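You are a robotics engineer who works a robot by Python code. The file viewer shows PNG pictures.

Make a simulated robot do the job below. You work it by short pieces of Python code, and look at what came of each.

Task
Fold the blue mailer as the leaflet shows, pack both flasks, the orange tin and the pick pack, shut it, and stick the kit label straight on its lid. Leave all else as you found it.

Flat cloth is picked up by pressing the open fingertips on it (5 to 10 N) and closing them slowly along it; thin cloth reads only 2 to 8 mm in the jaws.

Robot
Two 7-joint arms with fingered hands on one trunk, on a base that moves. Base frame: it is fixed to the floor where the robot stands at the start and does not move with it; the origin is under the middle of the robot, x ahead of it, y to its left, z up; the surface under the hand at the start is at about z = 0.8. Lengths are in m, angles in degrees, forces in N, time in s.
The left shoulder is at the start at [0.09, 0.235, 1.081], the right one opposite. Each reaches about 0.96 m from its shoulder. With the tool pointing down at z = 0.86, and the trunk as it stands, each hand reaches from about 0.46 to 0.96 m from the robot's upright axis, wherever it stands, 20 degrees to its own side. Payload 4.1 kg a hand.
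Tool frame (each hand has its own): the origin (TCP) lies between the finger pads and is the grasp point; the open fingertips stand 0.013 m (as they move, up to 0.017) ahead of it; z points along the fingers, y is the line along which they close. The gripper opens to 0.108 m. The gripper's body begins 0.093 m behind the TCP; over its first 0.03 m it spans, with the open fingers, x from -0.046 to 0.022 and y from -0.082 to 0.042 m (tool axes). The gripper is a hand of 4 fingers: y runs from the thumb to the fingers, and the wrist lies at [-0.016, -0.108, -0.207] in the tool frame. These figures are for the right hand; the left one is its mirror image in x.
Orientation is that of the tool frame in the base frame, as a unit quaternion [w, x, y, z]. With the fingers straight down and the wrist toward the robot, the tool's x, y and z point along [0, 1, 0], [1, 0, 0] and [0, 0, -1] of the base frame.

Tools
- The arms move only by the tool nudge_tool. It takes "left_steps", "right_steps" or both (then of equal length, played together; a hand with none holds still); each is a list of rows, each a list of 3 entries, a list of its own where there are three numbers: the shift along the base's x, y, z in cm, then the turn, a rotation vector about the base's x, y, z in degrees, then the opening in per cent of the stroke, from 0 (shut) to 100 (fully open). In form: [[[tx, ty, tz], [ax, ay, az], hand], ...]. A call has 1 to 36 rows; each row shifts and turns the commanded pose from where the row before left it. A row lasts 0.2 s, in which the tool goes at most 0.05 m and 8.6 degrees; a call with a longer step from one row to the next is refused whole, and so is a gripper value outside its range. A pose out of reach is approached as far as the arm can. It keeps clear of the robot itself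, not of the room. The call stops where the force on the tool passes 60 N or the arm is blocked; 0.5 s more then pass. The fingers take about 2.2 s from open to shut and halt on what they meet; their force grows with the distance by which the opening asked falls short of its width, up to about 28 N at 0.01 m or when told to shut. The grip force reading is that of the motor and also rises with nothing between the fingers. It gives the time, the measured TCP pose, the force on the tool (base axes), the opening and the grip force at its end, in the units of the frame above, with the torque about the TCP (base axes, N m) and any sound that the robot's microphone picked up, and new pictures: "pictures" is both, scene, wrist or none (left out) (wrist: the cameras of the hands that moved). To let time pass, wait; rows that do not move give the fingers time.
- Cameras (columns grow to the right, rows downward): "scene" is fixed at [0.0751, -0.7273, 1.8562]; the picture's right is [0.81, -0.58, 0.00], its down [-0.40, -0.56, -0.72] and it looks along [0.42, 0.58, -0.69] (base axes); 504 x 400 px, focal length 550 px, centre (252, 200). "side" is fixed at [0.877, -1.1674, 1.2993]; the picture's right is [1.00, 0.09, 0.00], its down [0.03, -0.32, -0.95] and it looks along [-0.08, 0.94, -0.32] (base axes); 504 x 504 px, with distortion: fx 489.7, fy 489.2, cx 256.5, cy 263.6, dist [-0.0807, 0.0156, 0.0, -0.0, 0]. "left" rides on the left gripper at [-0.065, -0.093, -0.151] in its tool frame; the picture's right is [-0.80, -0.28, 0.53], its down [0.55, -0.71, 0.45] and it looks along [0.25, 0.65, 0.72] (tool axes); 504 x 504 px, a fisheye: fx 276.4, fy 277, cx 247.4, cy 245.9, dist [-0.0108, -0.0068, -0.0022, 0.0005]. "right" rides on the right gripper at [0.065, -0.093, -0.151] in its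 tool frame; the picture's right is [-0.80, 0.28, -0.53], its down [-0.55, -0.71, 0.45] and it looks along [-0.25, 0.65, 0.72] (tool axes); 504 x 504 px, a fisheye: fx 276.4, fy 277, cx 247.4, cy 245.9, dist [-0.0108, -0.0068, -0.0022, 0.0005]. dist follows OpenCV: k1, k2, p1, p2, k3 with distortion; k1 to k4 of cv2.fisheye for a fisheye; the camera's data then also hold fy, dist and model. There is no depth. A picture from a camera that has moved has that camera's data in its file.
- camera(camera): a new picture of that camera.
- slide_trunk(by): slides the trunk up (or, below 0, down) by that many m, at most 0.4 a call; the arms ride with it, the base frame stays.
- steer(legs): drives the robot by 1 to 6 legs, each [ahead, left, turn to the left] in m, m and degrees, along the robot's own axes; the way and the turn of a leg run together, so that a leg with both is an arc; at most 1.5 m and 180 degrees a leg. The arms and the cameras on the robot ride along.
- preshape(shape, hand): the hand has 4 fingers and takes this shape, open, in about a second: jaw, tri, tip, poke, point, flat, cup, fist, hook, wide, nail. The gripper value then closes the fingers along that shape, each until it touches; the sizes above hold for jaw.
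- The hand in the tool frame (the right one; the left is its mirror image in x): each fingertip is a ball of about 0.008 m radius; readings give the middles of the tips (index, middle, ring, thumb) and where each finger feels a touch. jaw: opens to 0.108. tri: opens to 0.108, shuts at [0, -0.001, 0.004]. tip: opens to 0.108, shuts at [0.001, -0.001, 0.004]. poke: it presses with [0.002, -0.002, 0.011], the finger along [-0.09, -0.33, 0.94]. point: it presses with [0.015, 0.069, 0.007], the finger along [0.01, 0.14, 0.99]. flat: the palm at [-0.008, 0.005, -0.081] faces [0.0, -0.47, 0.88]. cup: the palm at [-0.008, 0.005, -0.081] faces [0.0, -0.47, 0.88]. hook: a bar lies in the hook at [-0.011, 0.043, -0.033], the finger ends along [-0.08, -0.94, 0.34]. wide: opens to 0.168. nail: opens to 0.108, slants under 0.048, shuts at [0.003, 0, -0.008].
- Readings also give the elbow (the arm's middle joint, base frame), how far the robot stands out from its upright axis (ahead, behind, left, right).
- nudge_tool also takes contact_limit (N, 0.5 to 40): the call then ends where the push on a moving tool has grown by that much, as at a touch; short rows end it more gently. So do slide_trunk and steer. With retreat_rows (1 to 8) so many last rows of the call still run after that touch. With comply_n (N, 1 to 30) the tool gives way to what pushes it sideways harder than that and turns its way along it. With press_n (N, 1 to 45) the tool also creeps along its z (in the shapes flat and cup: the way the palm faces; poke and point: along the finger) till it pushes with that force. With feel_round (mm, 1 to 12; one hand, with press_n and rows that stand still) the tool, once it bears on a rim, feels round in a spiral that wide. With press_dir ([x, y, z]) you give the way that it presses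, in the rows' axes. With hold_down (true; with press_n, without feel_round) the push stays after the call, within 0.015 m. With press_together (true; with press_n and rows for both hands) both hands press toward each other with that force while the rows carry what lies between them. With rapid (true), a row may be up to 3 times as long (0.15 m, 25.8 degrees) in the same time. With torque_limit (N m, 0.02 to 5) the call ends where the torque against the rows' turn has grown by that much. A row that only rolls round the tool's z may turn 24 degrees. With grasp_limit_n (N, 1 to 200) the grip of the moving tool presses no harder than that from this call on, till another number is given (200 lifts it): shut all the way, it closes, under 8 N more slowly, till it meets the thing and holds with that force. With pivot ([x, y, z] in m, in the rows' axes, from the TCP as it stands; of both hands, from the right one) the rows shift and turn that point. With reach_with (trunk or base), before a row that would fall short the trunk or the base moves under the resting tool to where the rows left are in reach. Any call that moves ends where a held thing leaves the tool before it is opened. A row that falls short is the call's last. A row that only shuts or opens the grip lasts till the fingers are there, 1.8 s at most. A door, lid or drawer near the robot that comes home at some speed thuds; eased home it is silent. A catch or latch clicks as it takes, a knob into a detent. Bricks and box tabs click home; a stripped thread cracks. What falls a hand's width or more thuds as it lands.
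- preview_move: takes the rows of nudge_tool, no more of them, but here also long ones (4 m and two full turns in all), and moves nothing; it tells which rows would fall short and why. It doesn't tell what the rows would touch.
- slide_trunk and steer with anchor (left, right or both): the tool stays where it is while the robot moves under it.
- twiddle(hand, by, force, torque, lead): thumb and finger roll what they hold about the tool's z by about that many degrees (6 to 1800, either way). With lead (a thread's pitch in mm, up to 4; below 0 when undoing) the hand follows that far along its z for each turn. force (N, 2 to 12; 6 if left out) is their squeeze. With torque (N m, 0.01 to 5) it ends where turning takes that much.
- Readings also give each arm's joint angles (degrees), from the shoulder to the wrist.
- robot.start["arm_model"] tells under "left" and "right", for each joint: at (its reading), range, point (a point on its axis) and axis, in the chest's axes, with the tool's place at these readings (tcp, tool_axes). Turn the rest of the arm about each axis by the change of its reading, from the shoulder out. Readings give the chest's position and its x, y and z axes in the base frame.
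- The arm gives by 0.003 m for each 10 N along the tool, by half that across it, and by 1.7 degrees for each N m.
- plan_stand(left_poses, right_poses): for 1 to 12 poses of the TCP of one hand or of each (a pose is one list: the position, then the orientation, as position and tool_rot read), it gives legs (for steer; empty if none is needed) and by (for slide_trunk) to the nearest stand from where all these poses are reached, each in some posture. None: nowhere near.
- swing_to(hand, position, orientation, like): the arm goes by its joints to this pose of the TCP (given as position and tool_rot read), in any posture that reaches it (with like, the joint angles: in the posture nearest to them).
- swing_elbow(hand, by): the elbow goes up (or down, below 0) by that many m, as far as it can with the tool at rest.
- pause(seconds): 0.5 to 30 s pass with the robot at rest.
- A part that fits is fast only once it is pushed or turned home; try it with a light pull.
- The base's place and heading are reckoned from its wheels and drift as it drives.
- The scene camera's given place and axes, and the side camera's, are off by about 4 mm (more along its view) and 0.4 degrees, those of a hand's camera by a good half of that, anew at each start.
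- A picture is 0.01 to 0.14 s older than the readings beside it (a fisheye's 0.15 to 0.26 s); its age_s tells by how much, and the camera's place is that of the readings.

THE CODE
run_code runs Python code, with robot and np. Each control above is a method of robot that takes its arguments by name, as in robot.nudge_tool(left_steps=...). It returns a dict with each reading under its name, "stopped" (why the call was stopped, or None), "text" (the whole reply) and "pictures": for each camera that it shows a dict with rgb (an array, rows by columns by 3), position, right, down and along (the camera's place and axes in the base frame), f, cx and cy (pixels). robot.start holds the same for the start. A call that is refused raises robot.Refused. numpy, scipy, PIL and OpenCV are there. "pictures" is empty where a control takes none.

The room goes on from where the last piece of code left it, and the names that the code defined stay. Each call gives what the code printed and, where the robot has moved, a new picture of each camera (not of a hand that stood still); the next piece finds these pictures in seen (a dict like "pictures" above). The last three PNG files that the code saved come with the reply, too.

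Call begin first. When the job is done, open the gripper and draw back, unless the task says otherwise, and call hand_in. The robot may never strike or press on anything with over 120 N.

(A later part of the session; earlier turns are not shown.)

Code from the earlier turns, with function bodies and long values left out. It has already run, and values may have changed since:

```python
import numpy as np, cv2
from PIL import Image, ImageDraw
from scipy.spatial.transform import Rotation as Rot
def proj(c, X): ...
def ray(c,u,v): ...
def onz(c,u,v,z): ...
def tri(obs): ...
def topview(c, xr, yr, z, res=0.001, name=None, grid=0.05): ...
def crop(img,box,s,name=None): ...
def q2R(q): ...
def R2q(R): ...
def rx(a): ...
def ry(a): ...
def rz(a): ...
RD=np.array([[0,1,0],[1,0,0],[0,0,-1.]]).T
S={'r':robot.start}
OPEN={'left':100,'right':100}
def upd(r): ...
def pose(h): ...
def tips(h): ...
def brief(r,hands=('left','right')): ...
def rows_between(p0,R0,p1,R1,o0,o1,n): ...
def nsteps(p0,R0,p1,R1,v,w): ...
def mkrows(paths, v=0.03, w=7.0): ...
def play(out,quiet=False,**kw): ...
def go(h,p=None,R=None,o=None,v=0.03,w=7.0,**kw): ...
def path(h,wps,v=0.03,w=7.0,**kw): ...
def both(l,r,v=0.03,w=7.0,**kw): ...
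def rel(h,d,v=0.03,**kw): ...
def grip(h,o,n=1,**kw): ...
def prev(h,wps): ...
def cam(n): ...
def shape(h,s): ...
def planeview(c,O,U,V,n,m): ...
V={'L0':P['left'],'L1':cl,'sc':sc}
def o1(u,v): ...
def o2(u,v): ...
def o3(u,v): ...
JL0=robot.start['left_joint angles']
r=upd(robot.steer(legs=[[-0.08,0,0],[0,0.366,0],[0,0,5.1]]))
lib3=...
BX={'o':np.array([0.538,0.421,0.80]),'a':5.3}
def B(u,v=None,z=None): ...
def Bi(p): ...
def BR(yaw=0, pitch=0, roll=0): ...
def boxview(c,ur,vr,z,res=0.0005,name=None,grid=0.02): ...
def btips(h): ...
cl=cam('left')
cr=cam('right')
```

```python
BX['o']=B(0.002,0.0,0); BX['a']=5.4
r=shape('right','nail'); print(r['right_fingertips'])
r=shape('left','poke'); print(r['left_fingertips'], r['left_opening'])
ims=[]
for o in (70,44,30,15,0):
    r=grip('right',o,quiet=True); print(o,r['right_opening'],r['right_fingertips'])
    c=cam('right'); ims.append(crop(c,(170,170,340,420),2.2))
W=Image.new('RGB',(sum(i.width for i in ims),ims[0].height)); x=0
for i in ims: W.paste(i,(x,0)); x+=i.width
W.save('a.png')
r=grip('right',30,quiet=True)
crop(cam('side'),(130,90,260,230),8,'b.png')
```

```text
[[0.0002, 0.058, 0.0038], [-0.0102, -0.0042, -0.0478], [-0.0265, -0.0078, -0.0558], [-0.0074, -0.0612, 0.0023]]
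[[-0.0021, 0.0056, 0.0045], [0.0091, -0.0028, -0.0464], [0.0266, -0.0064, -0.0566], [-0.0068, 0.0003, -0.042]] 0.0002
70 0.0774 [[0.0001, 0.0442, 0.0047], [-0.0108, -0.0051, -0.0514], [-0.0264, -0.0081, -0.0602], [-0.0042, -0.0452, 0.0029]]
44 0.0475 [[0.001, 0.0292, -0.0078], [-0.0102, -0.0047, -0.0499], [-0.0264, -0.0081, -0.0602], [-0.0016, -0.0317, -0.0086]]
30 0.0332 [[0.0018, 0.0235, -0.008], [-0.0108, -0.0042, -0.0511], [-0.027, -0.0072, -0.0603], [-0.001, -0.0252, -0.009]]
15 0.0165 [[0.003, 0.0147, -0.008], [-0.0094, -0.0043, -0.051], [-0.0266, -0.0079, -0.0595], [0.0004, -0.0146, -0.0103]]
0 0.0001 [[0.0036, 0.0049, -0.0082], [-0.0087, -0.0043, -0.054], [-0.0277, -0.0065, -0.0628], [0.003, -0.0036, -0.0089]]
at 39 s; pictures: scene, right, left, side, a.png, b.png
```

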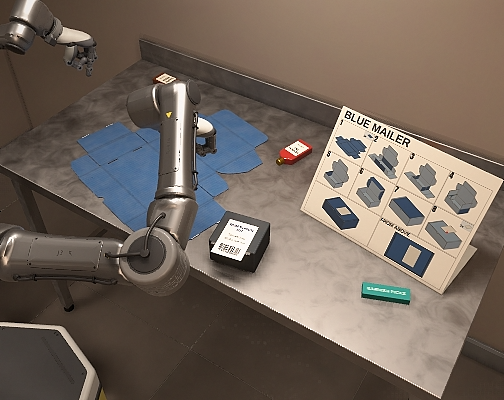

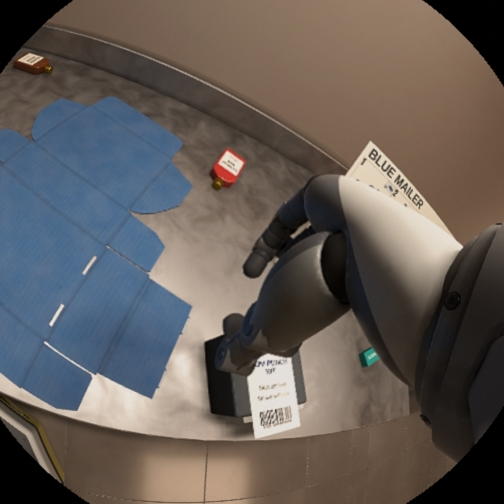

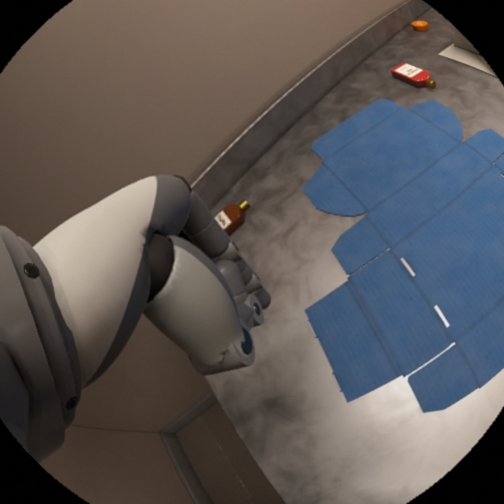

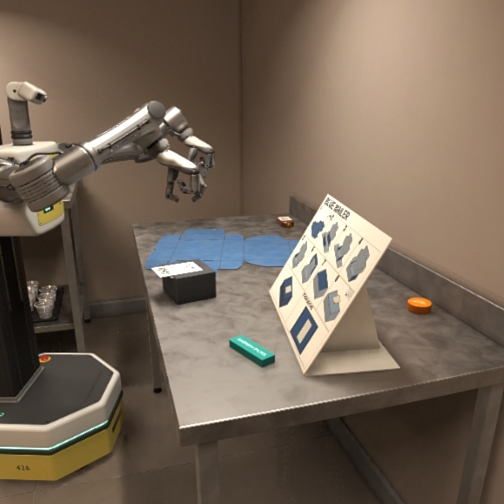

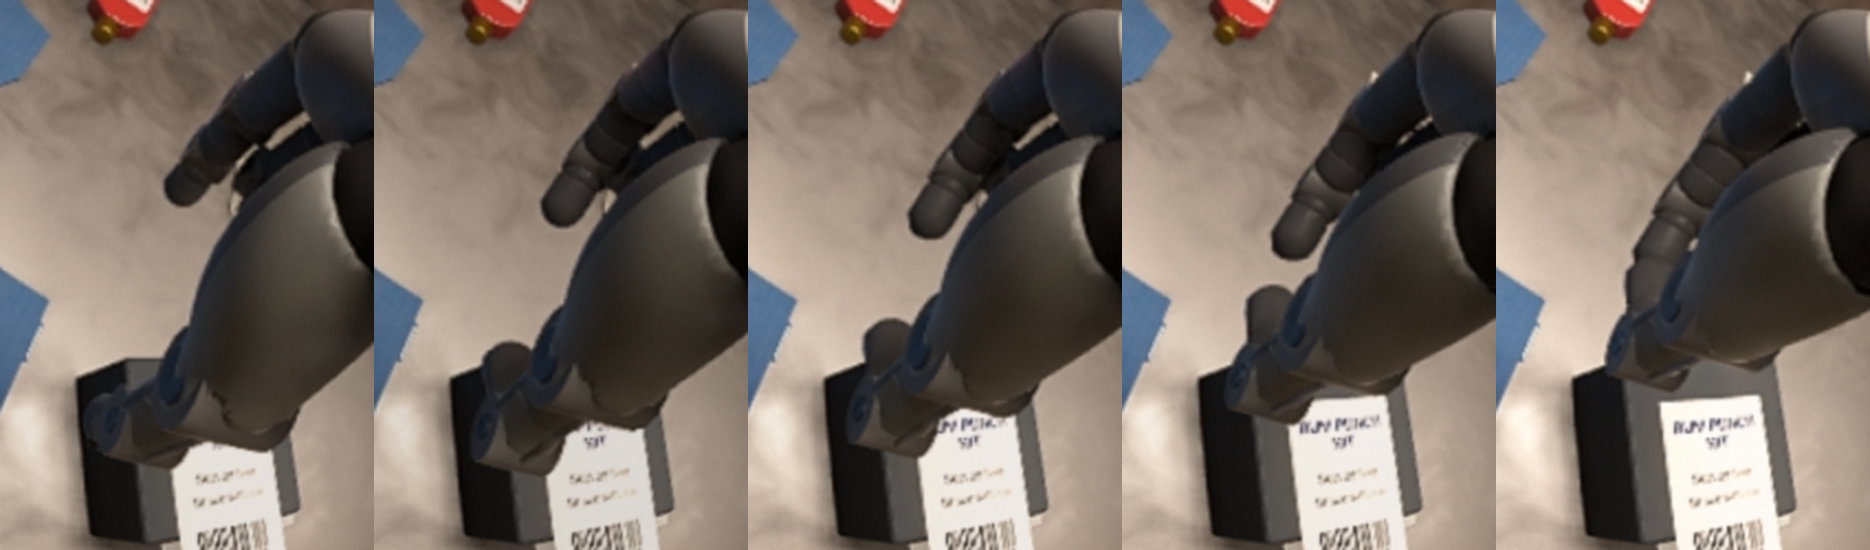

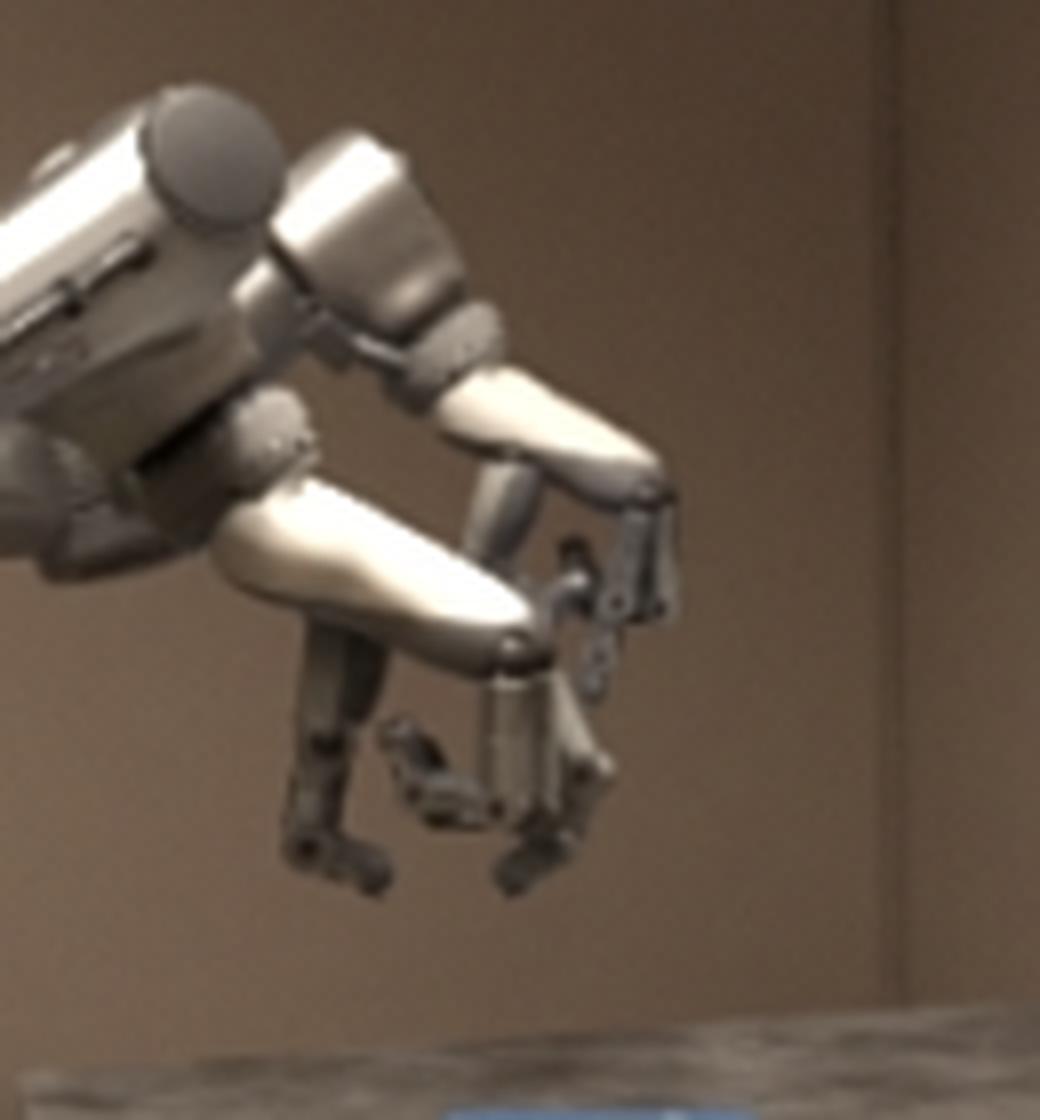

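```python
lib4 = r'''
AM=robot.start['arm_model']
def chest():
    r=S['r']; return np.array(r['chest position']), np.array(r['chest axes']).T
def fk(h,q,ch=None):
    m=AM[h]; R=np.eye(3); t=np.zeros(3); pts=[]; axs=[]
    for i in range(7):
        p=np.array(m['point'][i]); a=np.array(m['axis'][i]); a=a/np.linalg.norm(a)
        pts.append(R@p+t); axs.append(R@a)
        Ri=Rot.from_rotvec(a*np.radians(q[i]-m['at'][i])).as_matrix()
        t=R@(p-Ri@p)+t; R=R@Ri
    cp,cR=chest() if ch is None else ch
    return cp+cR@(R@np.array(m['tcp'])+t), cR@R@np.array(m['tool_axes']).T, np.array(pts)@cR.T+cp, np.array(axs)@cR.T
def ik(h,p,R,q0,ch=None,it=120,margin=4):
    q=np.array(q0,float); rg=np.array(AM[h]['range']); lo=rg[:,0]+margin; hi=rg[:,1]-margin
    for k in range(it):
        P_,R_,pts,ax=fk(h,q,ch)
        e=np.r_[p-P_,0.3*Rot.from_matrix(R@R_.T).as_rotvec()]
        if np.linalg.norm(e)<2e-4: break
        J=np.vstack([np.cross(ax,P_-pts).T,0.3*ax.T])
        w=np.ones(7)
        for _ in range(2):
            Jw=J*w; dq=np.degrees(w*(Jw.T@np.linalg.solve(Jw@Jw.T+1e-4*np.eye(6),e)))
            w=np.where(((q>=hi-1e-6)&(dq>0))|((q<=lo+1e-6)&(dq<0)),0,w)
        dq*=min(1,10/max(np.abs(dq).max(),1e-9)); q=np.clip(q+dq,lo,hi)
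    return q,np.linalg.norm(e)
def J(h): return np.array(S['r'][h+'_joint angles'])
'''
open('lib4.py','w').write(lib4); exec(lib4)
for h in ('left','right'):
    p,R,pts,ax=fk(h,J(h)); print(p-pose(h)[0], np.degrees(Rot.from_matrix(R@pose(h)[1].T).magnitude()), J(h))
qf=J('right').copy(); qf[4]+=180; qf[5]*=-1; qf[6]+=180
print(fk('right',qf)[0]-pose('right')[0])
for nm,q0 in (('cur',J('right')),('flip',qf)):
  for yaw in (-90,-45,0,45,90,135):
    q,e=ik('right',B(0,-0.15,0.03),BR(yaw),q0); print(nm,yaw,np.round(q),round(e,4),np.round(Bi(fk('right',q)[2][3]),2))
for yaw in (90,45,0,-45,-90,-135):
    q,e=ik('left',B(0,0.15,0.03),BR(yaw),J('left')); print('L',yaw,np.round(q),round(e,4),np.round(Bi(fk('left',q)[2][3]),2))
```

```text
[-0.00515361  0.00099944  0.00273629] 0.2867060729608549 [ 65.3  69.5 -39.8 126.1  66.5 -92.4  65.3]
[-5.01013215e-03 -7.22552780e-05  2.47130194e-03] 0.18438912006248773 [  71.6   70.8  -40.2  103.9 -108.    88.1 -134.4]
[ 0.07758568 -0.08398811  0.05862572]
cur -90 [  88.   37.  -85.   79. -103.  111.  -33.] 0.0002 [-0.16 -0.33  0.32]
cur -45 [  70.   43.  -59.  101. -134.  111.  -76.] 0.0 [-0.19 -0.4   0.23]
cur 0 [  63.   54.  -53.  108. -131.   82. -117.] 0.0 [-0.24 -0.47  0.22]
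cur 45 [  86.   65.  -93.  100.  -92.   34. -168.] 0.013 [-0.25 -0.49  0.35]
cur 90 [ 118.   40. -143.   86. -160.  -41. -105.] 0.0083 [-0.2  -0.31  0.48]
cur 135 [ 111.   30. -143.   65. -160.  -75. -133.] 0.0708 [-0.17 -0.26  0.43]
flip -90 [  88.   39.  -88.  101.   85. -111.  168.] 0.009 [-0.16 -0.34  0.32]
flip -45 [  71.   45.  -74.  118.   51. -111.  127.] 0.0 [-0.19 -0.41  0.23]
flip 0 [ 56.  51. -59. 124.  38. -88.  78.] 0.0 [-0.25 -0.47  0.17]
flip 45 [ 52.  56. -50. 119.  62. -65.  25.] 0.0 [-0.28 -0.5   0.18]
flip 90 [ 57.  52. -44. 103.  98. -74. -35.] 0.0001 [-0.25 -0.47  0.19]
flip 135 [  64.   40.  -44.   83.  110. -102.  -79.] 0.0 [-0.2  -0.4   0.19]
L 90 [  88.   39.  -88.  102.   85. -111.  168.] 0.009 [-0.16  0.34  0.32]
L 45 [  71.   45.  -74.  118.   50. -111.  127.] 0.0 [-0.19  0.41  0.23]
L 0 [ 55.  51. -58. 124.  38. -89.  77.] 0.0001 [-0.25  0.47  0.17]
L -45 [ 52.  57. -51. 119.  62. -64.  25.] 0.0001 [-0.28  0.5   0.18]
L -90 [ 57.  52. -46. 103.  99. -72. -36.] 0.0 [-0.25  0.48  0.19]
L -135 [  65.   41.  -46.   83.  111. -101.  -79.] 0.0 [-0.2  0.4  0.2]
at 39 s; pictures: none, as the robot has not moved
```

```python
go('right',B(-0.06,-0.28,0.30))
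tp=B(-0.04,-0.28,0.30)
q,e=ik('right',tp,BR(),J('left')); print(q,e)
try:
    r=upd(robot.swing_to(hand='right',position=tp.tolist(),orientation=R2q(BR()),like=q.tolist())); brief(r); print(J('right'))
except robot.Refused as ex: print('refused',ex)
```

```text
t=40.1 stop=None
 r p=[0.5044, 0.1362, 1.0986] F=[-0.7, 0.0, -0.5] T=[0.02, 0.0, -0.02] op=0.0330 g=0.0
  | right joints allow a turn about the tool's z of: [330.0, -30.0]
[ 71.75627226  74.22034593 -34.11546354 125.63724257  78.21081617
 -97.69293486  63.44916892] 1.2045652294217346e-06
t=45.2 stop=None
 l p=[0.5127, 0.678, 1.0203] F=[0.2, 0.7, 0.3] T=[0.03, 0.0, 0.02] op=0.0002 g=0.1
 r p=[0.5265, 0.1382, 1.0997] F=[0.6, 0.2, -1.2] T=[0.04, -0.01, -0.02] op=0.0330 g=0.0
[ 71.7  74.5 -33.5 126.4  78.5 -98.3  64. ]
at 45 s; pictures: scene, right, side
```

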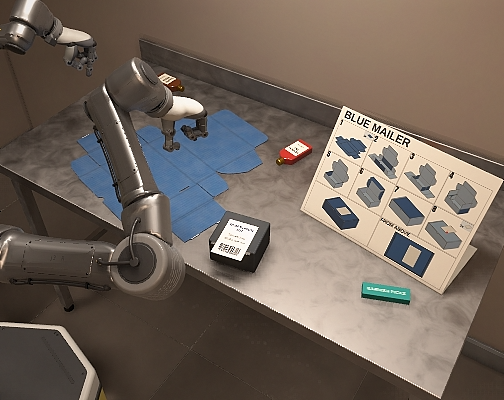

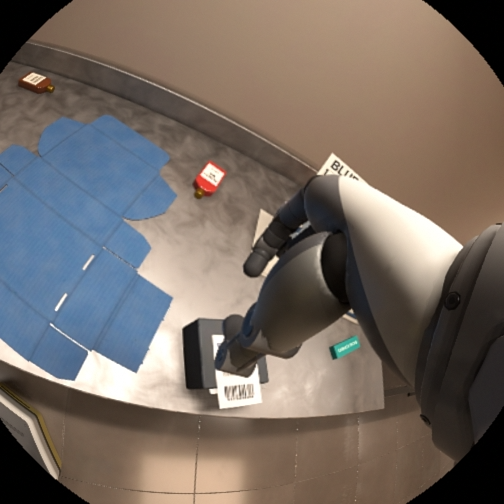

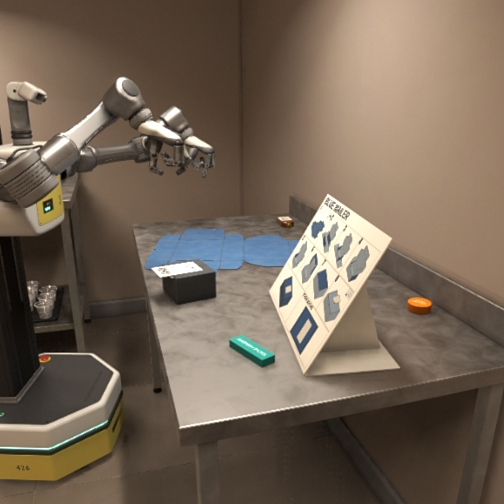

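```python
lib5 = r'''
def MX(h,p):
    p=np.array(p,float)
    if h=='left': p[...,0]*=-1
    return p
def at(h,tp,bp,R): return B(np.asarray(bp,float))-R@MX(h,tp)
SPH=np.array([[-0.016,-0.108,-0.207,0.06],[-0.016,-0.075,-0.163,0.047],[-0.013,-0.03,-0.128,0.04],[-0.013,0.012,-0.1,0.038],[0.065,-0.093,-0.151,0.028],[0,-0.05,-0.085,0.02],[-0.012,0.025,-0.06,0.034],[0,0,-0.01,0.015]])
def spheres(h,p,R,q0=None):
    c=p+MX(h,SPH[:,:3])@R.T; r=list(SPH[:,3])
    q,e=ik(h,p,R,J(h) if q0 is None else q0); pts=fk(h,q)[2]
    ex=[pts[3]+(pts[5]-pts[3])*s for s in (0,0.25,0.5,0.75,1)]
    return np.vstack([c,ex]),np.array(r+[0.06]*5),q,e
def clear(pl,Rl,pr,Rr):
    a,ra,ql,el=spheres('left',pl,Rl); b,rb,qr,er=spheres('right',pr,Rr)
    D=np.linalg.norm(a[:,None]-b[None],axis=2)-ra[:,None]-rb[None]
    i,j=np.unravel_index(D.argmin(),D.shape)
    print('gap %.3f'%D.min(),(i,j),'ik err %.4f %.4f'%(el,er),np.round(ql),np.round(qr))
    return D.min()
POKE=np.array([0.002,-0.002,0.011])
def touchdown(h,d=0.02,lim=2,**kw): return rel(h,[0,0,-d],v=0.002,contact_limit=lim,**kw)
def hold(h,n=6,rows=4):
    return play({h:[[[0,0,0],[0,0,0],OPEN[h]]]*rows},press_n=n,press_dir=[0,0,-1],hold_down=True)
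def looks(*names,s=2.2):
    out={}
    for n,f in zip(names,'abc'):
        out[n]=cam(n); crop(out[n],(0,0,504,504 if n!='scene' else 400),s,f+'.png')
    return out
'''
open('lib5.py','w').write(lib5); exec(lib5)
Rl=BR(-65,15); pl=at('left',POKE,[0.035,0.07,0.003],Rl)
Rr=BR(0,8); TH=np.array([-0.001,-0.028,-0.009])
for bp in ([-0.17,-0.045,0.009],[-0.12,-0.045,0.045],[-0.06,-0.045,0.055]):
    clear(pl,Rl,at('right',TH,bp,Rr),Rr)
prev('left',[(pl+[0,0,0.1],Rl,None),(pl,Rl,None)])
pr=at('right',TH,[-0.17,-0.045,0.009],Rr)
prev('right',[(pr+[0,0,0.1],Rr,None),(pr,Rr,None)]);
```

```text
gap 0.148 (np.int64(6), np.int64(6)) ik err 0.0000 0.0071 [ 53.  50. -53. 108.  76. -45.  -4.] [  55.   35.  -77.  140.   16. -111.   99.]
gap 0.111 (np.int64(6), np.int64(6)) ik err 0.0000 0.0000 [ 53.  50. -53. 108.  76. -45.  -4.] [  54.   34.  -65.  136.   20. -111.   89.]
gap 0.077 (np.int64(6), np.int64(6)) ik err 0.0000 0.0000 [ 53.  50. -53. 108.  76. -45.  -4.] [ 63.  39. -69. 128.  28. -99.  91.]
every row is in reach
left fingertips at the last pose, as now bent (base frame): [[0.57, 0.496, 0.811], [0.571, 0.517, 0.862], [0.583, 0.53, 0.869], [0.559, 0.507, 0.855]]
right hand would fall short: row 2, 3, 4 (row 2: joint 4, 6 at its end (1 is at the shoulder); short by 0.044 m and 1.0 degrees; another posture of the arm reaches the last pose; with reach_with the robot looks for a place from which the rows are in reach)
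right fingertips at the last pose, as now bent (base frame): [[0.426, 0.368, 0.816], [0.394, 0.354, 0.854], [0.391, 0.336, 0.863], [0.379, 0.362, 0.81]]
at 45 s; pictures: scene, side
```

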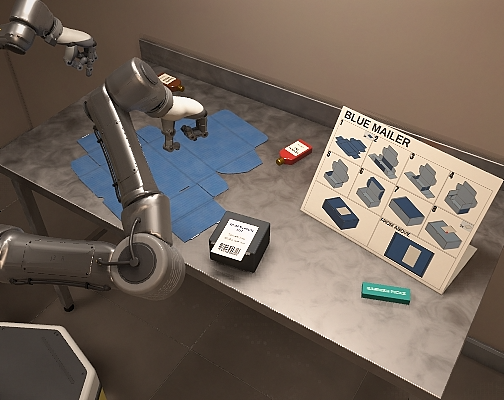

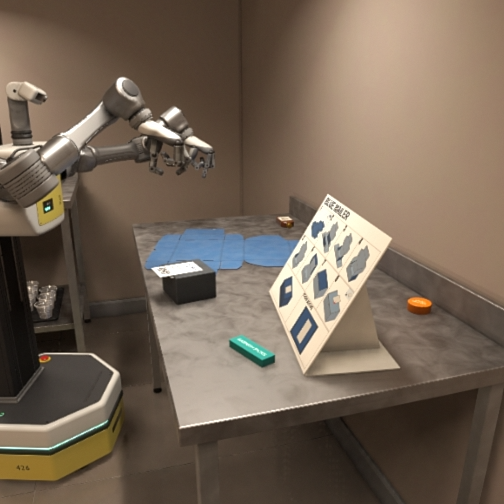

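```python
cp,cR=chest()
def marg(h,q):
    rg=np.array(AM[h]['range']); return np.min(np.minimum(q-rg[:,0],rg[:,1]-q))
tests={'front':(pr,Rr),'front_up':(pr+[0,0,0.08],Rr),'far':(B(0.37,-0.03,0.0),BR(0,-8)),'side':(B(0,-0.27,0.0),BR(90,8)),'wing':(B(0.26,-0.17,0),BR(90,8)),'lidtop':(B(0.1,-0.03,0.33),BR(0,30))}
for back in (0,0.05):
  for dz in (-0.1,0,0.1,0.2):
    ch=(cp+np.array([0,0,dz])-back*cR[:,0],cR); s=''
    for n,(p,R) in tests.items():
        q,e=ik('right',p,R,J('right'),ch); s+=' %s e=%.3f m=%d |'%(n,e,marg('right',q))
    print(back,dz,s)
```

```text
0 -0.1  front e=0.039 m=4 | front_up e=0.038 m=4 | far e=0.107 m=21 | side e=0.000 m=30 | wing e=0.070 m=22 | lidtop e=0.000 m=21 |
0 0  front e=0.007 m=4 | front_up e=0.036 m=4 | far e=0.119 m=12 | side e=0.000 m=37 | wing e=0.075 m=26 | lidtop e=0.000 m=22 |
0 0.1  front e=0.000 m=16 | front_up e=0.000 m=4 | far e=0.138 m=11 | side e=0.000 m=43 | wing e=0.091 m=17 | lidtop e=0.000 m=24 |
0 0.2  front e=0.000 m=30 | front_up e=0.000 m=19 | far e=0.183 m=14 | side e=0.000 m=48 | wing e=0.117 m=10 | lidtop e=0.000 m=28 |
0.05 -0.1  front e=0.000 m=4 | front_up e=0.000 m=4 | far e=0.160 m=25 | side e=0.000 m=27 | wing e=0.113 m=15 | lidtop e=0.000 m=27 |
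0.05 0  front e=0.000 m=4 | front_up e=0.000 m=4 | far e=0.165 m=16 | side e=0.000 m=34 | wing e=0.113 m=19 | lidtop e=0.000 m=29 |
0.05 0.1  front e=0.000 m=18 | front_up e=0.000 m=7 | far e=0.161 m=9 | side e=0.000 m=39 | wing e=0.136 m=22 | lidtop e=0.000 m=31 |
0.05 0.2  front e=0.000 m=32 | front_up e=0.000 m=20 | far e=0.237 m=13 | side e=0.000 m=42 | wing e=0.165 m=24 | lidtop e=0.000 m=36 |
at 45 s; pictures: none, as the robot has not moved
```

```python
r=upd(robot.slide_trunk(by=0.14)); brief(r)
both([(pl+[0,0.05,0.15],Rl,None),(pl+[0,0,0.02],Rl,None)],[(pr+[0,-0.1,0.12],Rr,40),(pr+[0,0,0.025],Rr,40)])
r=touchdown('left',0.03); print(btips('left'))
r=hold('left',6)
r=touchdown('right',0.035,1.5); print(btips('right'),r['right_fingertips'])
L=looks('right','left')
```

```text
t=47.4 stop=None
 l p=[0.5136, 0.6795, 1.1619] F=[1.2, -0.1, 0.1] T=[-0.02, 0.02, 0.01] op=0.0002 g=0.0
 r p=[0.5278, 0.1377, 1.2389] F=[0.0, -1.0, 0.5] T=[0.01, -0.02, 0.01] op=0.0330 g=0.0
t=49.2 stop=None
 l p=[0.5376, 0.6177, 1.0707] F=[-0.2, -0.3, -0.5] T=[0.01, -0.03, -0.01] op=0.0002 g=0.1
 r p=[0.4747, 0.1972, 1.1016] F=[-0.2, 0.4, -0.3] T=[-0.03, -0.03, 0.0] op=0.0375 g=0.0
  | right hand out of reach, approached as far as the arm can: row 6 (row 6: joint 4, 6 at its end (1 is at the shoulder); short by 0.005 m and 0.0 degrees)
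  | left joints allow a turn about the tool's z of: [210.0, -130.0]
  | right joints allow a turn about the tool's z of: [0.0, -250.0]
t=52.7 stop=None
 l p=[0.5382, 0.6165, 1.0393] F=[0.0, -0.1, 0.2] T=[0.02, 0.0, 0.02] op=0.0002 g=0.1
  | left joints allow a turn about the tool's z of: [210.0, -120.0]
[[ 16.4 192.4 236. ]
 [ 14.2 210.5 288.7]
 [ 19.6 226.9 295.8]
 [  7.3 194.9 282.4]]
t=54.0 stop=None
 l p=[0.5387, 0.6171, 1.0299] F=[0.6, -0.2, 0.2] T=[-0.01, 0.0, -0.01] op=0.0002 g=0.1
  | left_mean force: [0.23, -0.04, -0.04]
  | left_still pressing with: 6
  | right_mean force: [0.15, 0.14, 0.1]
  | left joints allow a turn about the tool's z of: [210.0, -120.0]
t=56.3 stop=None
 r p=[0.4749, 0.1954, 1.0809] F=[-0.4, -0.9, -0.5] T=[0.0, -0.01, 0.05] op=0.0429 g=0.1
  | left_still pressing with: 6
  | right hand out of reach, approached as far as the arm can: row 10 (row 10: joint 4, 6 at its end (1 is at the shoulder); short by 0.003 m and 0.0 degrees)
  | right joints allow a turn about the tool's z of: [0.0, -250.0]
[[ -57.8 -216.7  290.9]
 [ -93.1 -227.   332.1]
 [ -96.7 -245.1  340.4]
 [-117.2 -219.8  288.9]] [[0.0018, 0.0288, -0.0083], [-0.0084, -0.0041, -0.0515], [-0.0265, -0.0073, -0.06], [-0.001, -0.0306, -0.0098]]
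at 56 s; pictures: scene, right, left, side, a.png, b.png
```

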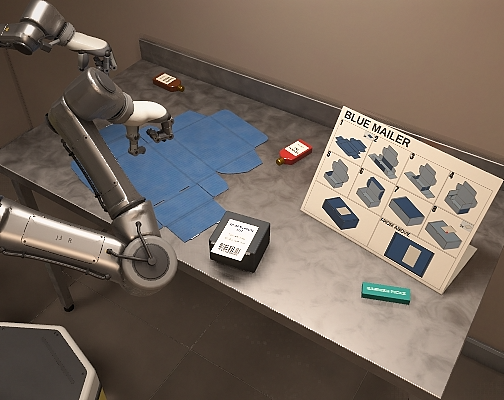

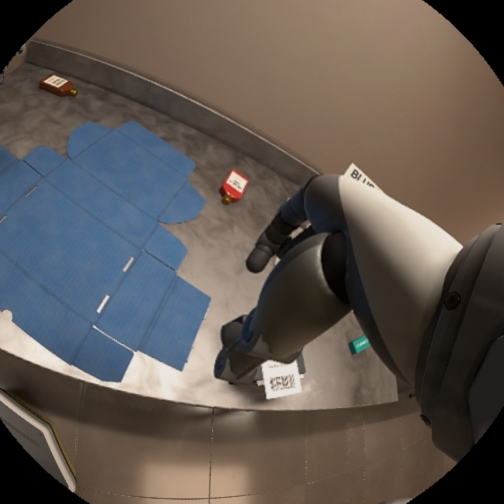

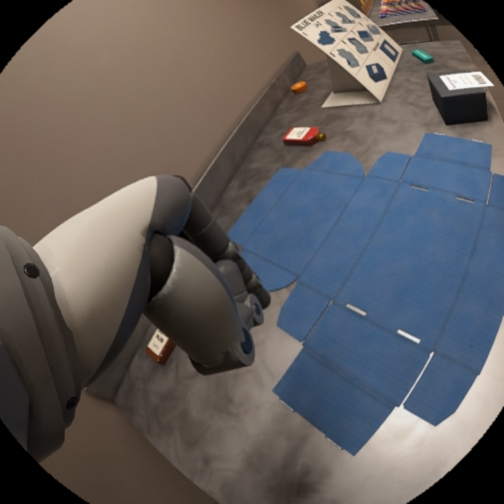

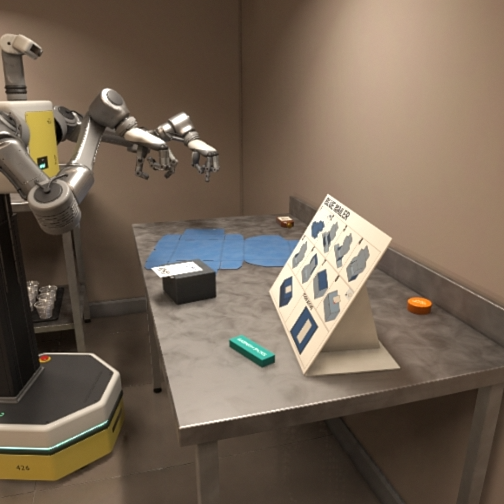

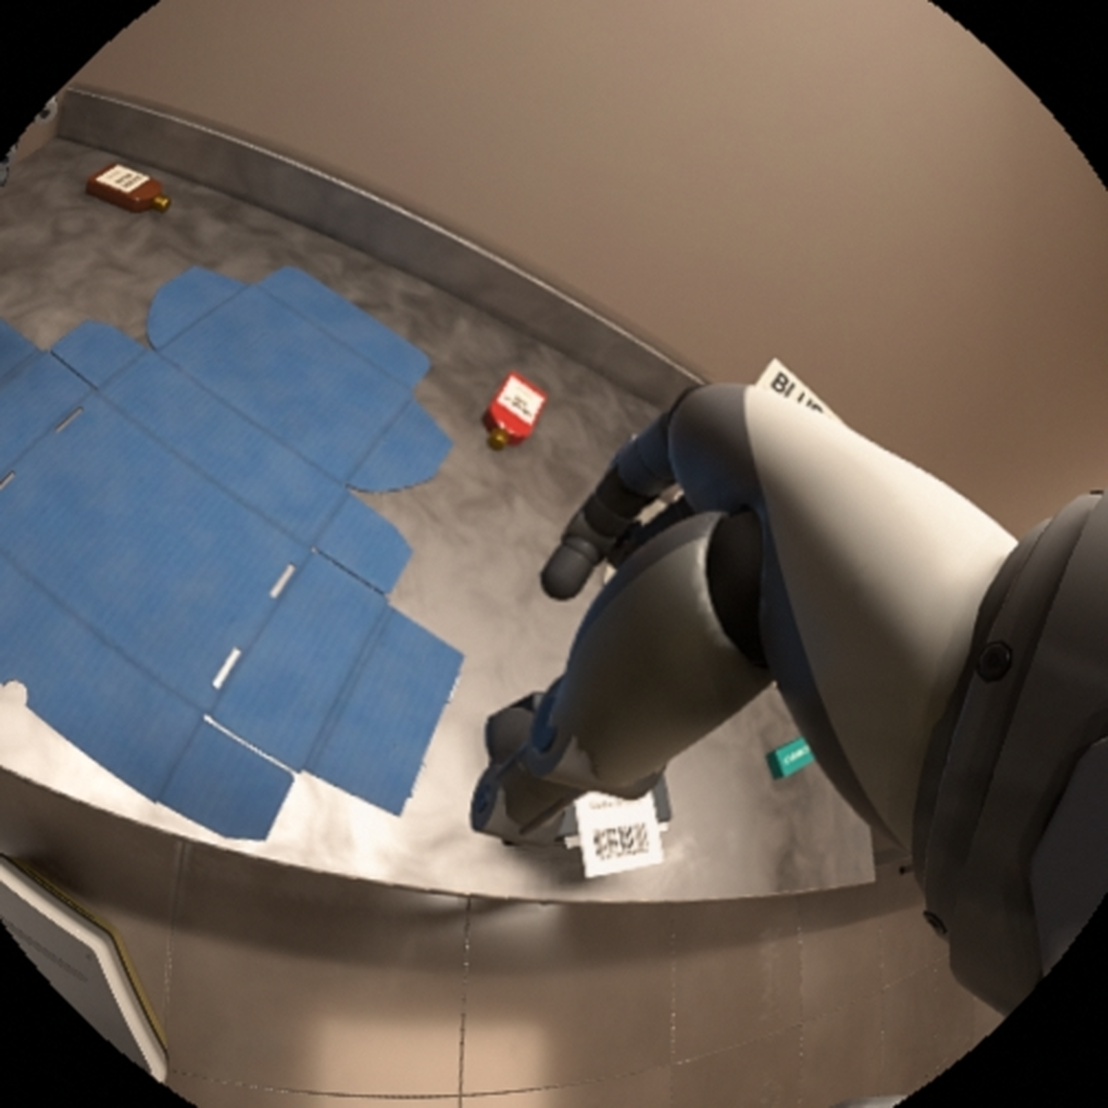

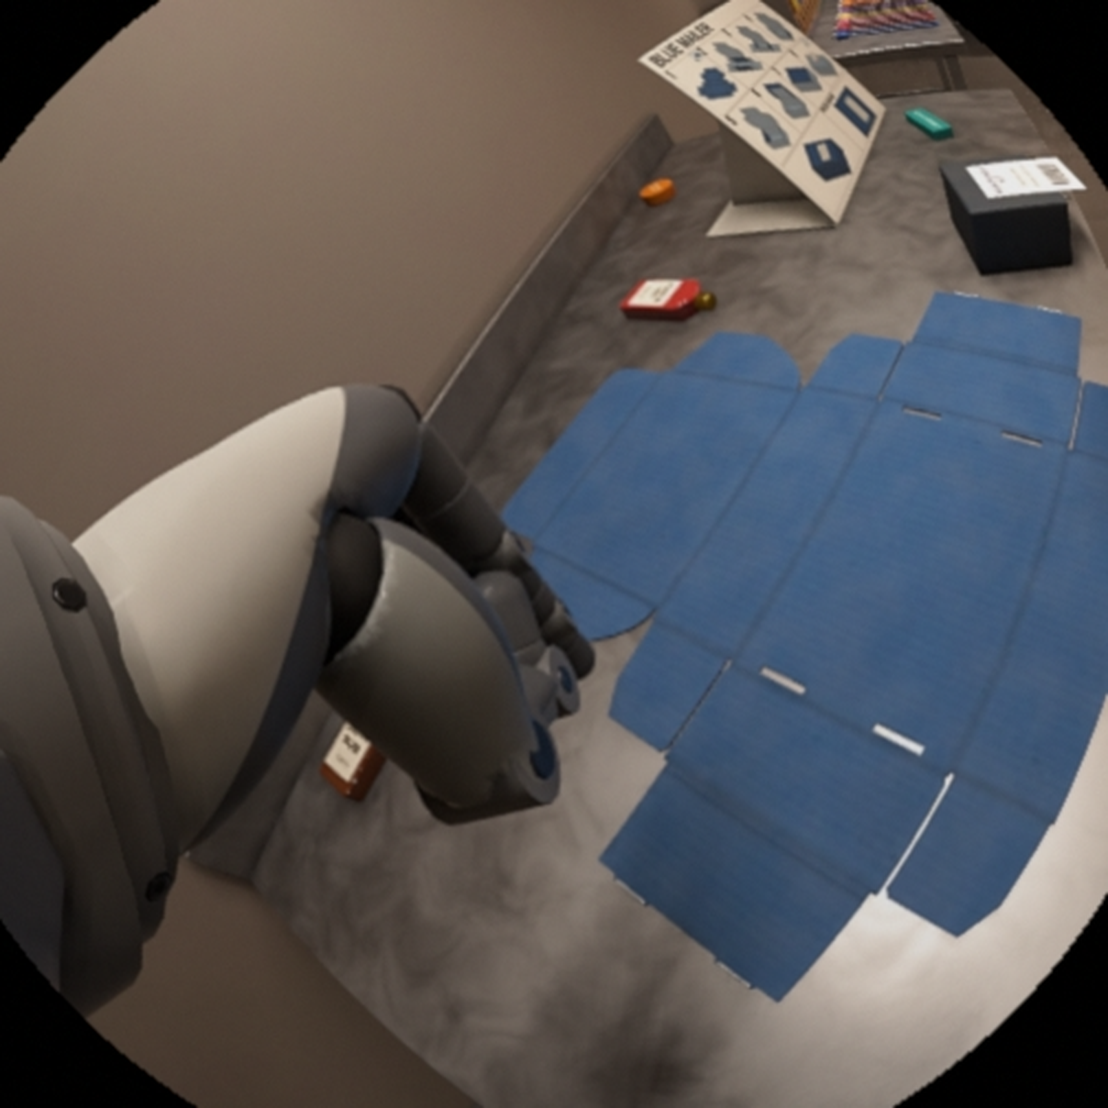

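```python
lib6 = r'''
class Halt(Exception): pass
def brief(r,hands=('left','right')):
    s='t=%.1f'%r.get('time',-1)
    for h in hands:
        if h+'_position' in r:
            s+=' | %s box=%s F=%s op=%.4f g=%.1f'%(h[0],np.round(Bi(r[h+'_position'])*1000,1).tolist(),np.round(np.array(r[h+'_contact_force'])@rz(BX['a']),1).tolist(),r[h+'_opening'],r[h+'_grip_force'])
    known=('time','left_position','left_tool_rot','left_contact_force','left_torque','left_opening','left_grip_force','left_shape','left_fingertips','left_joint angles','left_elbow','right_position','right_tool_rot','right_contact_force','right_torque','right_opening','right_grip_force','right_shape','right_fingertips','right_joint angles','right_elbow','trunk travel','robot x, y','stands out','chest','left joints allow','right joints allow')
    for l in r['text'].split('\n'):
        if l.strip() and not l.startswith(known): s+='\n    '+l.replace('; the commanded pose now lies on the row\'s line, as far along as the tool got','')
    print(s)
def play(out,quiet=False,ok=False,**kw):
    n=len(next(iter(out.values()))); r=None
    for i in range(0,n,36):
        a={h+'_steps':out[h][i:i+36] for h in out}
        r=upd(robot.nudge_tool(**a,**kw))
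        for h in out: OPEN[h]=out[h][min(n,i+36)-1][2]
        bad=r['stopped'] or 'out of reach' in r['text']
        if bad: break
    if not quiet or bad: brief(r,tuple(out.keys()))
    if bad and not ok: raise Halt('halt')
    return r
def touchdown(h,d=0.02,lim=2,**kw):
    r=rel(h,[0,0,-d],v=0.002,contact_limit=lim,ok=True,**kw)
    if not r['stopped']: raise Halt('no touch')
    return r
'''
open('lib6.py','w').write(lib6); exec(lib6)
path('right',[(B(-0.04,-0.2,0.27),Rr,40),(B(-0.04,-0.17,0.12),Rr,40),(pr+[0,0,0.025],Rr,40)])
path('left',[(pl+[0,0.03,0.1],Rl,None),(pl+[0,0,0.015],Rl,None)])
r=touchdown('left',0.03); print(btips('left'))
r=hold('left',6)
r=touchdown('right',0.035,1.5); print(btips('right'),r['right_fingertips'])
L=looks('right','left')
```

```text
t=59.9 | r box=[-144.4, -40.9, 27.6] F=[-0.3, -0.5, -0.2] op=0.0426 g=0.0
    left_still pressing with: 6
t=62.4 | l box=[35.1, 69.3, 31.7] F=[0.2, 0.2, -0.4] op=0.0002 g=0.1
t=65.1 | l box=[36.0, 70.4, 14.2] F=[0.2, -0.3, -0.4] op=0.0002 g=0.0
    stopped in row 11 (left hand): the force on the tool changed by as much as was asked
[[ 33.3  69.6  10.1]
 [ 38.3  90.3  62.1]
 [ 51.4 101.5  69.4]
 [ 23.5  81.7  54.6]]
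t=66.1 | l box=[35.8, 70.1, 14.6] F=[-1.2, 0.2, 5.5] op=0.0002 g=0.0
    left_mean force: [-0.49, 0.46, 5.4]
    left_still pressing with: 6
    left_touch: [[-0.0051, 0.0025, 0.0114], -, -, -]
    right_mean force: [0.21, -0.03, 0.03]
t=69.7 | r box=[-144.5, -42.2, 4.8] F=[0.3, -0.6, 0.3] op=0.0426 g=0.0
    left_still pressing with: 6
    left_touch: [[-0.0057, 0.0062, 0.0131], -, -, -]
    stopped in row 15 (right hand): the force on the tool changed by as much as was asked
[[-117.1  -40.5   16.9]
 [-155.4  -50.7   55.3]
 [-159.8  -68.8   63.2]
 [-176.1  -43.1   10.4]] [[0.0018, 0.0288, -0.0083], [-0.0084, -0.0041, -0.0515], [-0.0265, -0.0073, -0.06], [-0.001, -0.0306, -0.0098]]
at 70 s; pictures: scene, right, left, side, a.png, b.png
```

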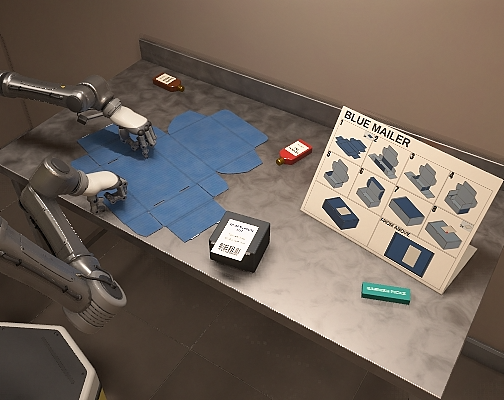

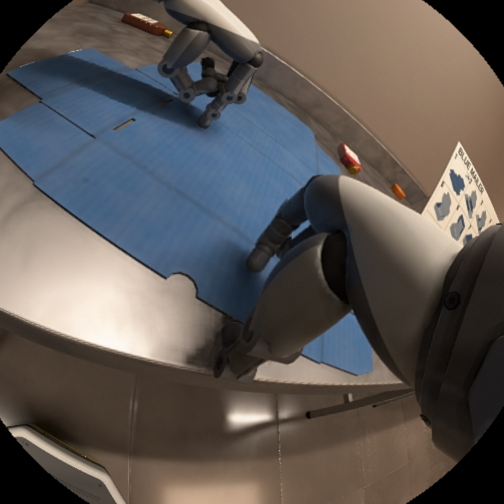

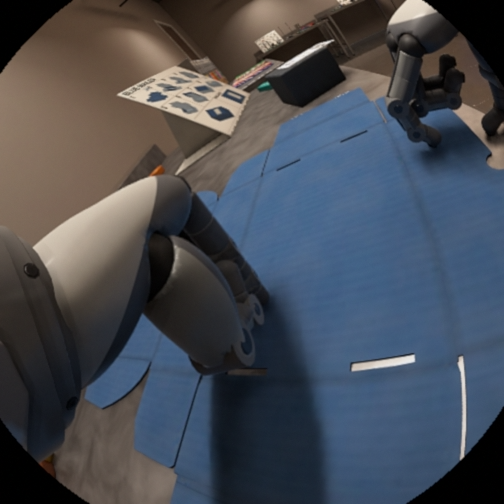

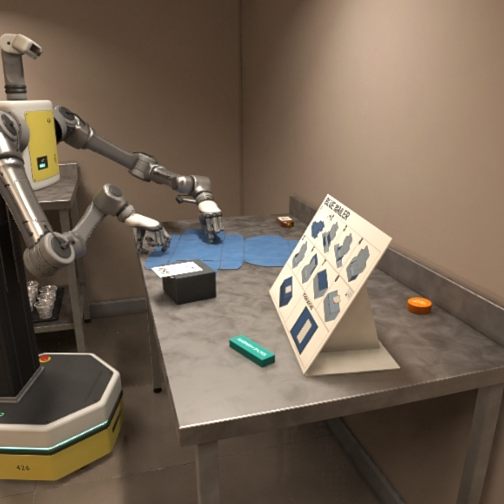

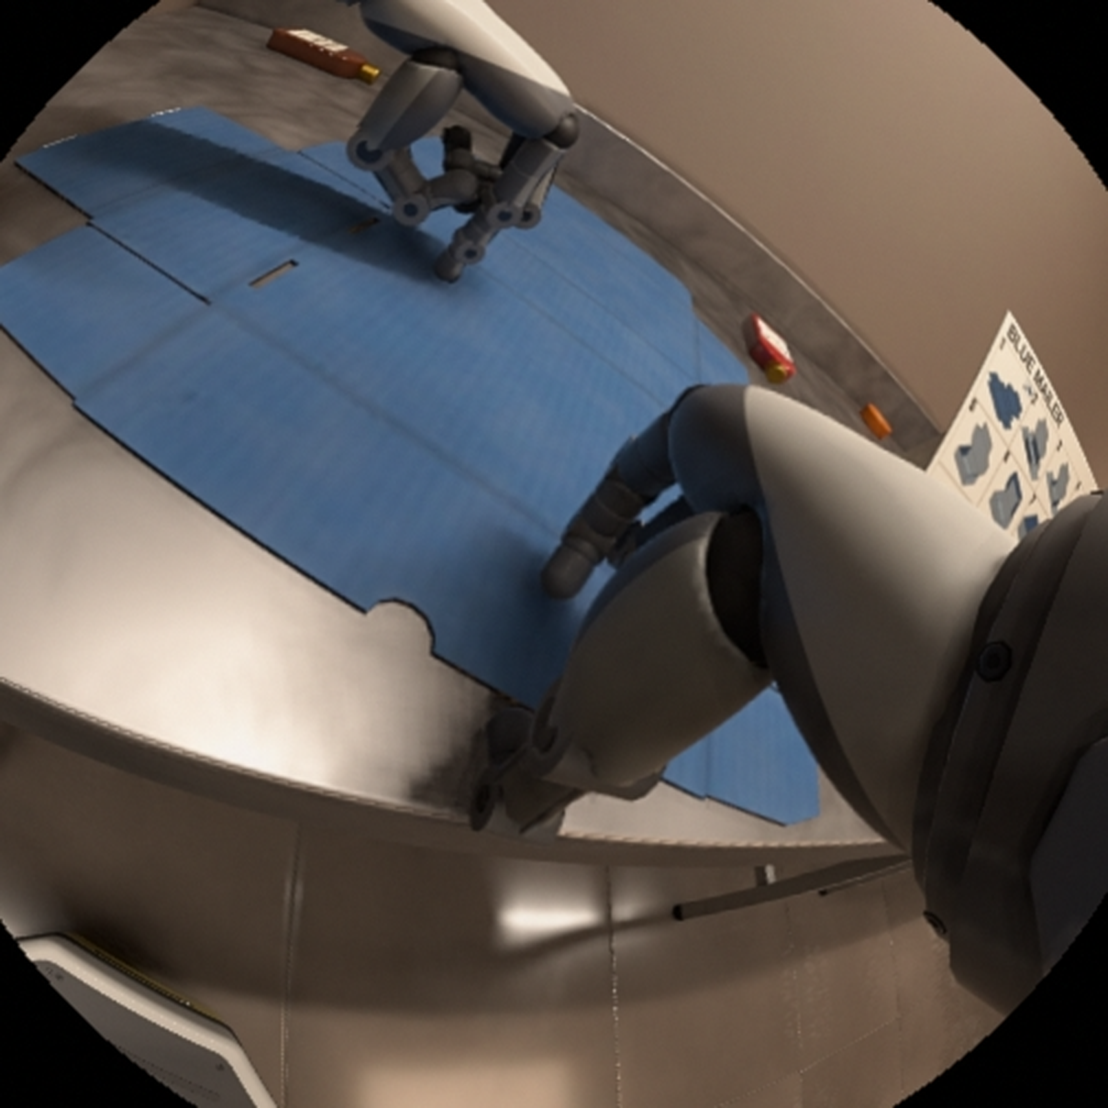

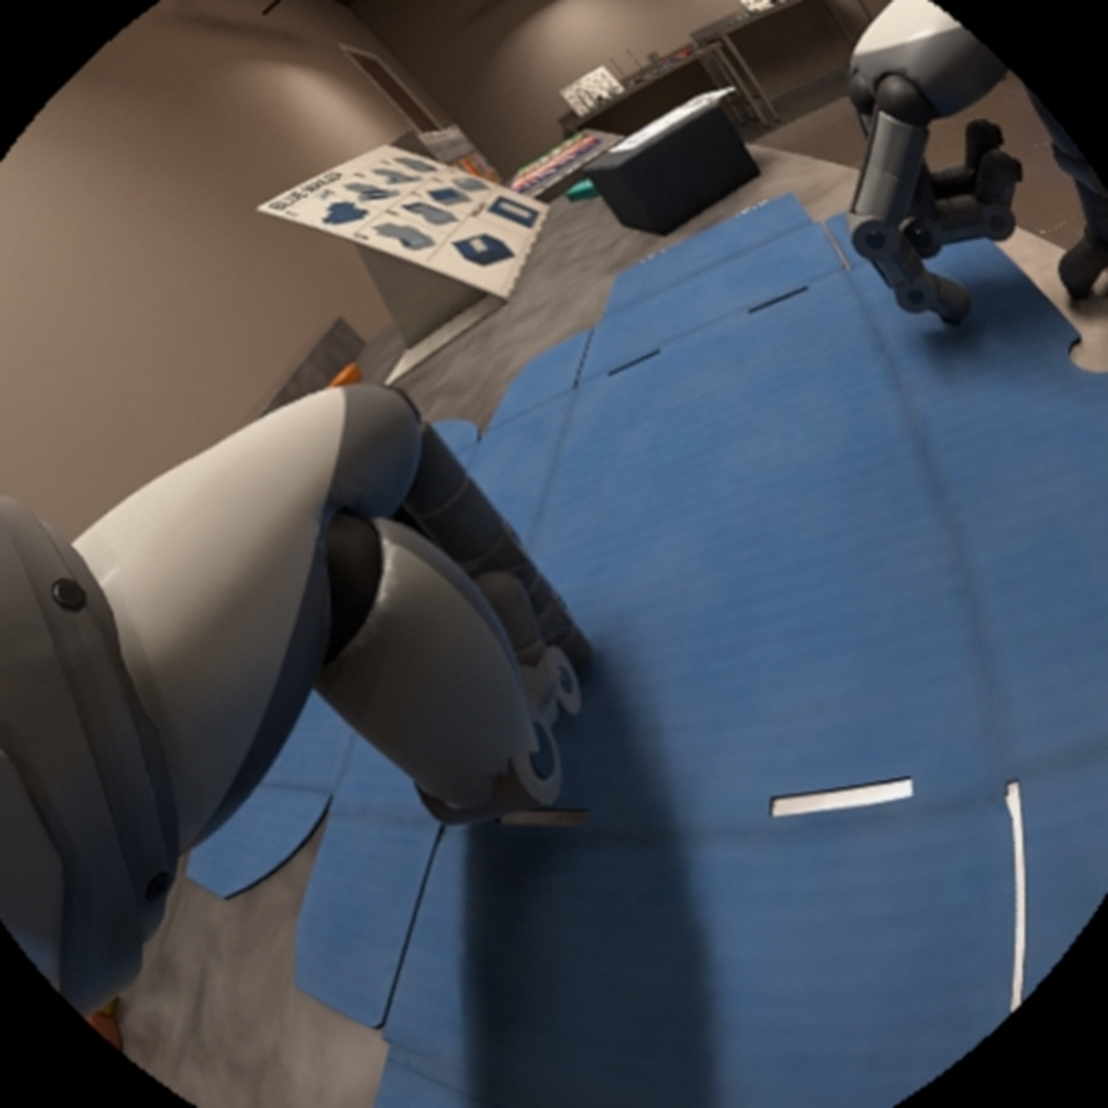

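```python
def pslide(h,d,n,press=2,**kw):
    d=rz(BX['a'])@np.asarray(d,float)*100/n
    return play({h:[[d.tolist(),[0,0,0],OPEN[h]]]*n},press_n=press,press_dir=[0,0,-1],**kw)
print(S['r']['right_elbow'])
r=pslide('right',[0,0,0],4,2); print(btips('right'))
ims=[]
for i in range(4):
    r=pslide('right',[0.005,0,0],3,2); print(btips('right')[3])
    ims.append(crop(cam('left'),(404,60,504,190),4.5))
def strip(ims,name):
    W=Image.new('RGB',(sum(i.width for i in ims),max(i.height for i in ims))); x=0
    for i in ims: W.paste(i,(x,0)); x+=i.width
    W.save(name)
strip(ims,'a.png')
```

```text
[0.2129, 0.0177, 0.9016]
t=71.0 | r box=[-144.2, -41.9, 4.6] F=[-0.4, -0.2, 2.8] op=0.0433 g=0.0
    left_mean force: [1.38, -1.61, 5.42]
    left_still pressing with: 6
    left_touch: [[-0.0068, -0.0023, 0.0107], -, -, -]
    right_mean force: [-0.2, -0.15, 1.86]
    right_touch: [-, -, -, [0.0038, -0.0259, 0.0003]]
[[-116.7  -40.2   16.6]
 [-155.   -50.5   55.1]
 [-159.4  -68.6   63. ]
 [-175.8  -42.8   10.3]]
t=72.1 | r box=[-139.3, -41.8, 5.6] F=[-2.4, 0.0, 4.6] op=0.0436 g=0.0
    left_still pressing with: 6
    left_touch: [[-0.0079, -0.0065, 0.0088], -, -, -]
    right_touch: [-, -, -, [0.0021, -0.0269, 0.0011]]
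[-171.2  -42.6    9.9]
t=73.2 | r box=[-132.5, -41.7, 3.7] F=[-0.1, 0.2, 1.7] op=0.0436 g=0.0
    left_still pressing with: 6
    left_touch: [[-0.0066, -0.0058, 0.0083], -, -, -]
    right_touch: [-, -, -, [0.0036, -0.0271, 0.0008]]
[-162.6  -43.1    8.5]
t=74.3 | r box=[-128.8, -41.7, 5.3] F=[-3.8, -2.1, 3.5] op=0.0456 g=0.1
    left_still pressing with: 6
    left_touch: [[-0.0068, -0.0054, 0.0086], -, -, -]
    right_touch: [-, -, -, [-0.0027, -0.0288, 0.0008]]
[-163.   -43.6    9.7]
t=75.4 | r box=[-122.3, -42.1, 4.9] F=[-4.7, -2.1, 0.7] op=0.0438 g=0.0
    left_still pressing with: 6
    left_touch: [[-0.0063, -0.0024, 0.0093], -, -, -]
    right_touch: [-, -, -, [-0.0061, -0.0249, -0.0009]]
[-153.4  -43.3    9.9]
at 76 s; pictures: scene, right, side, a.png
```

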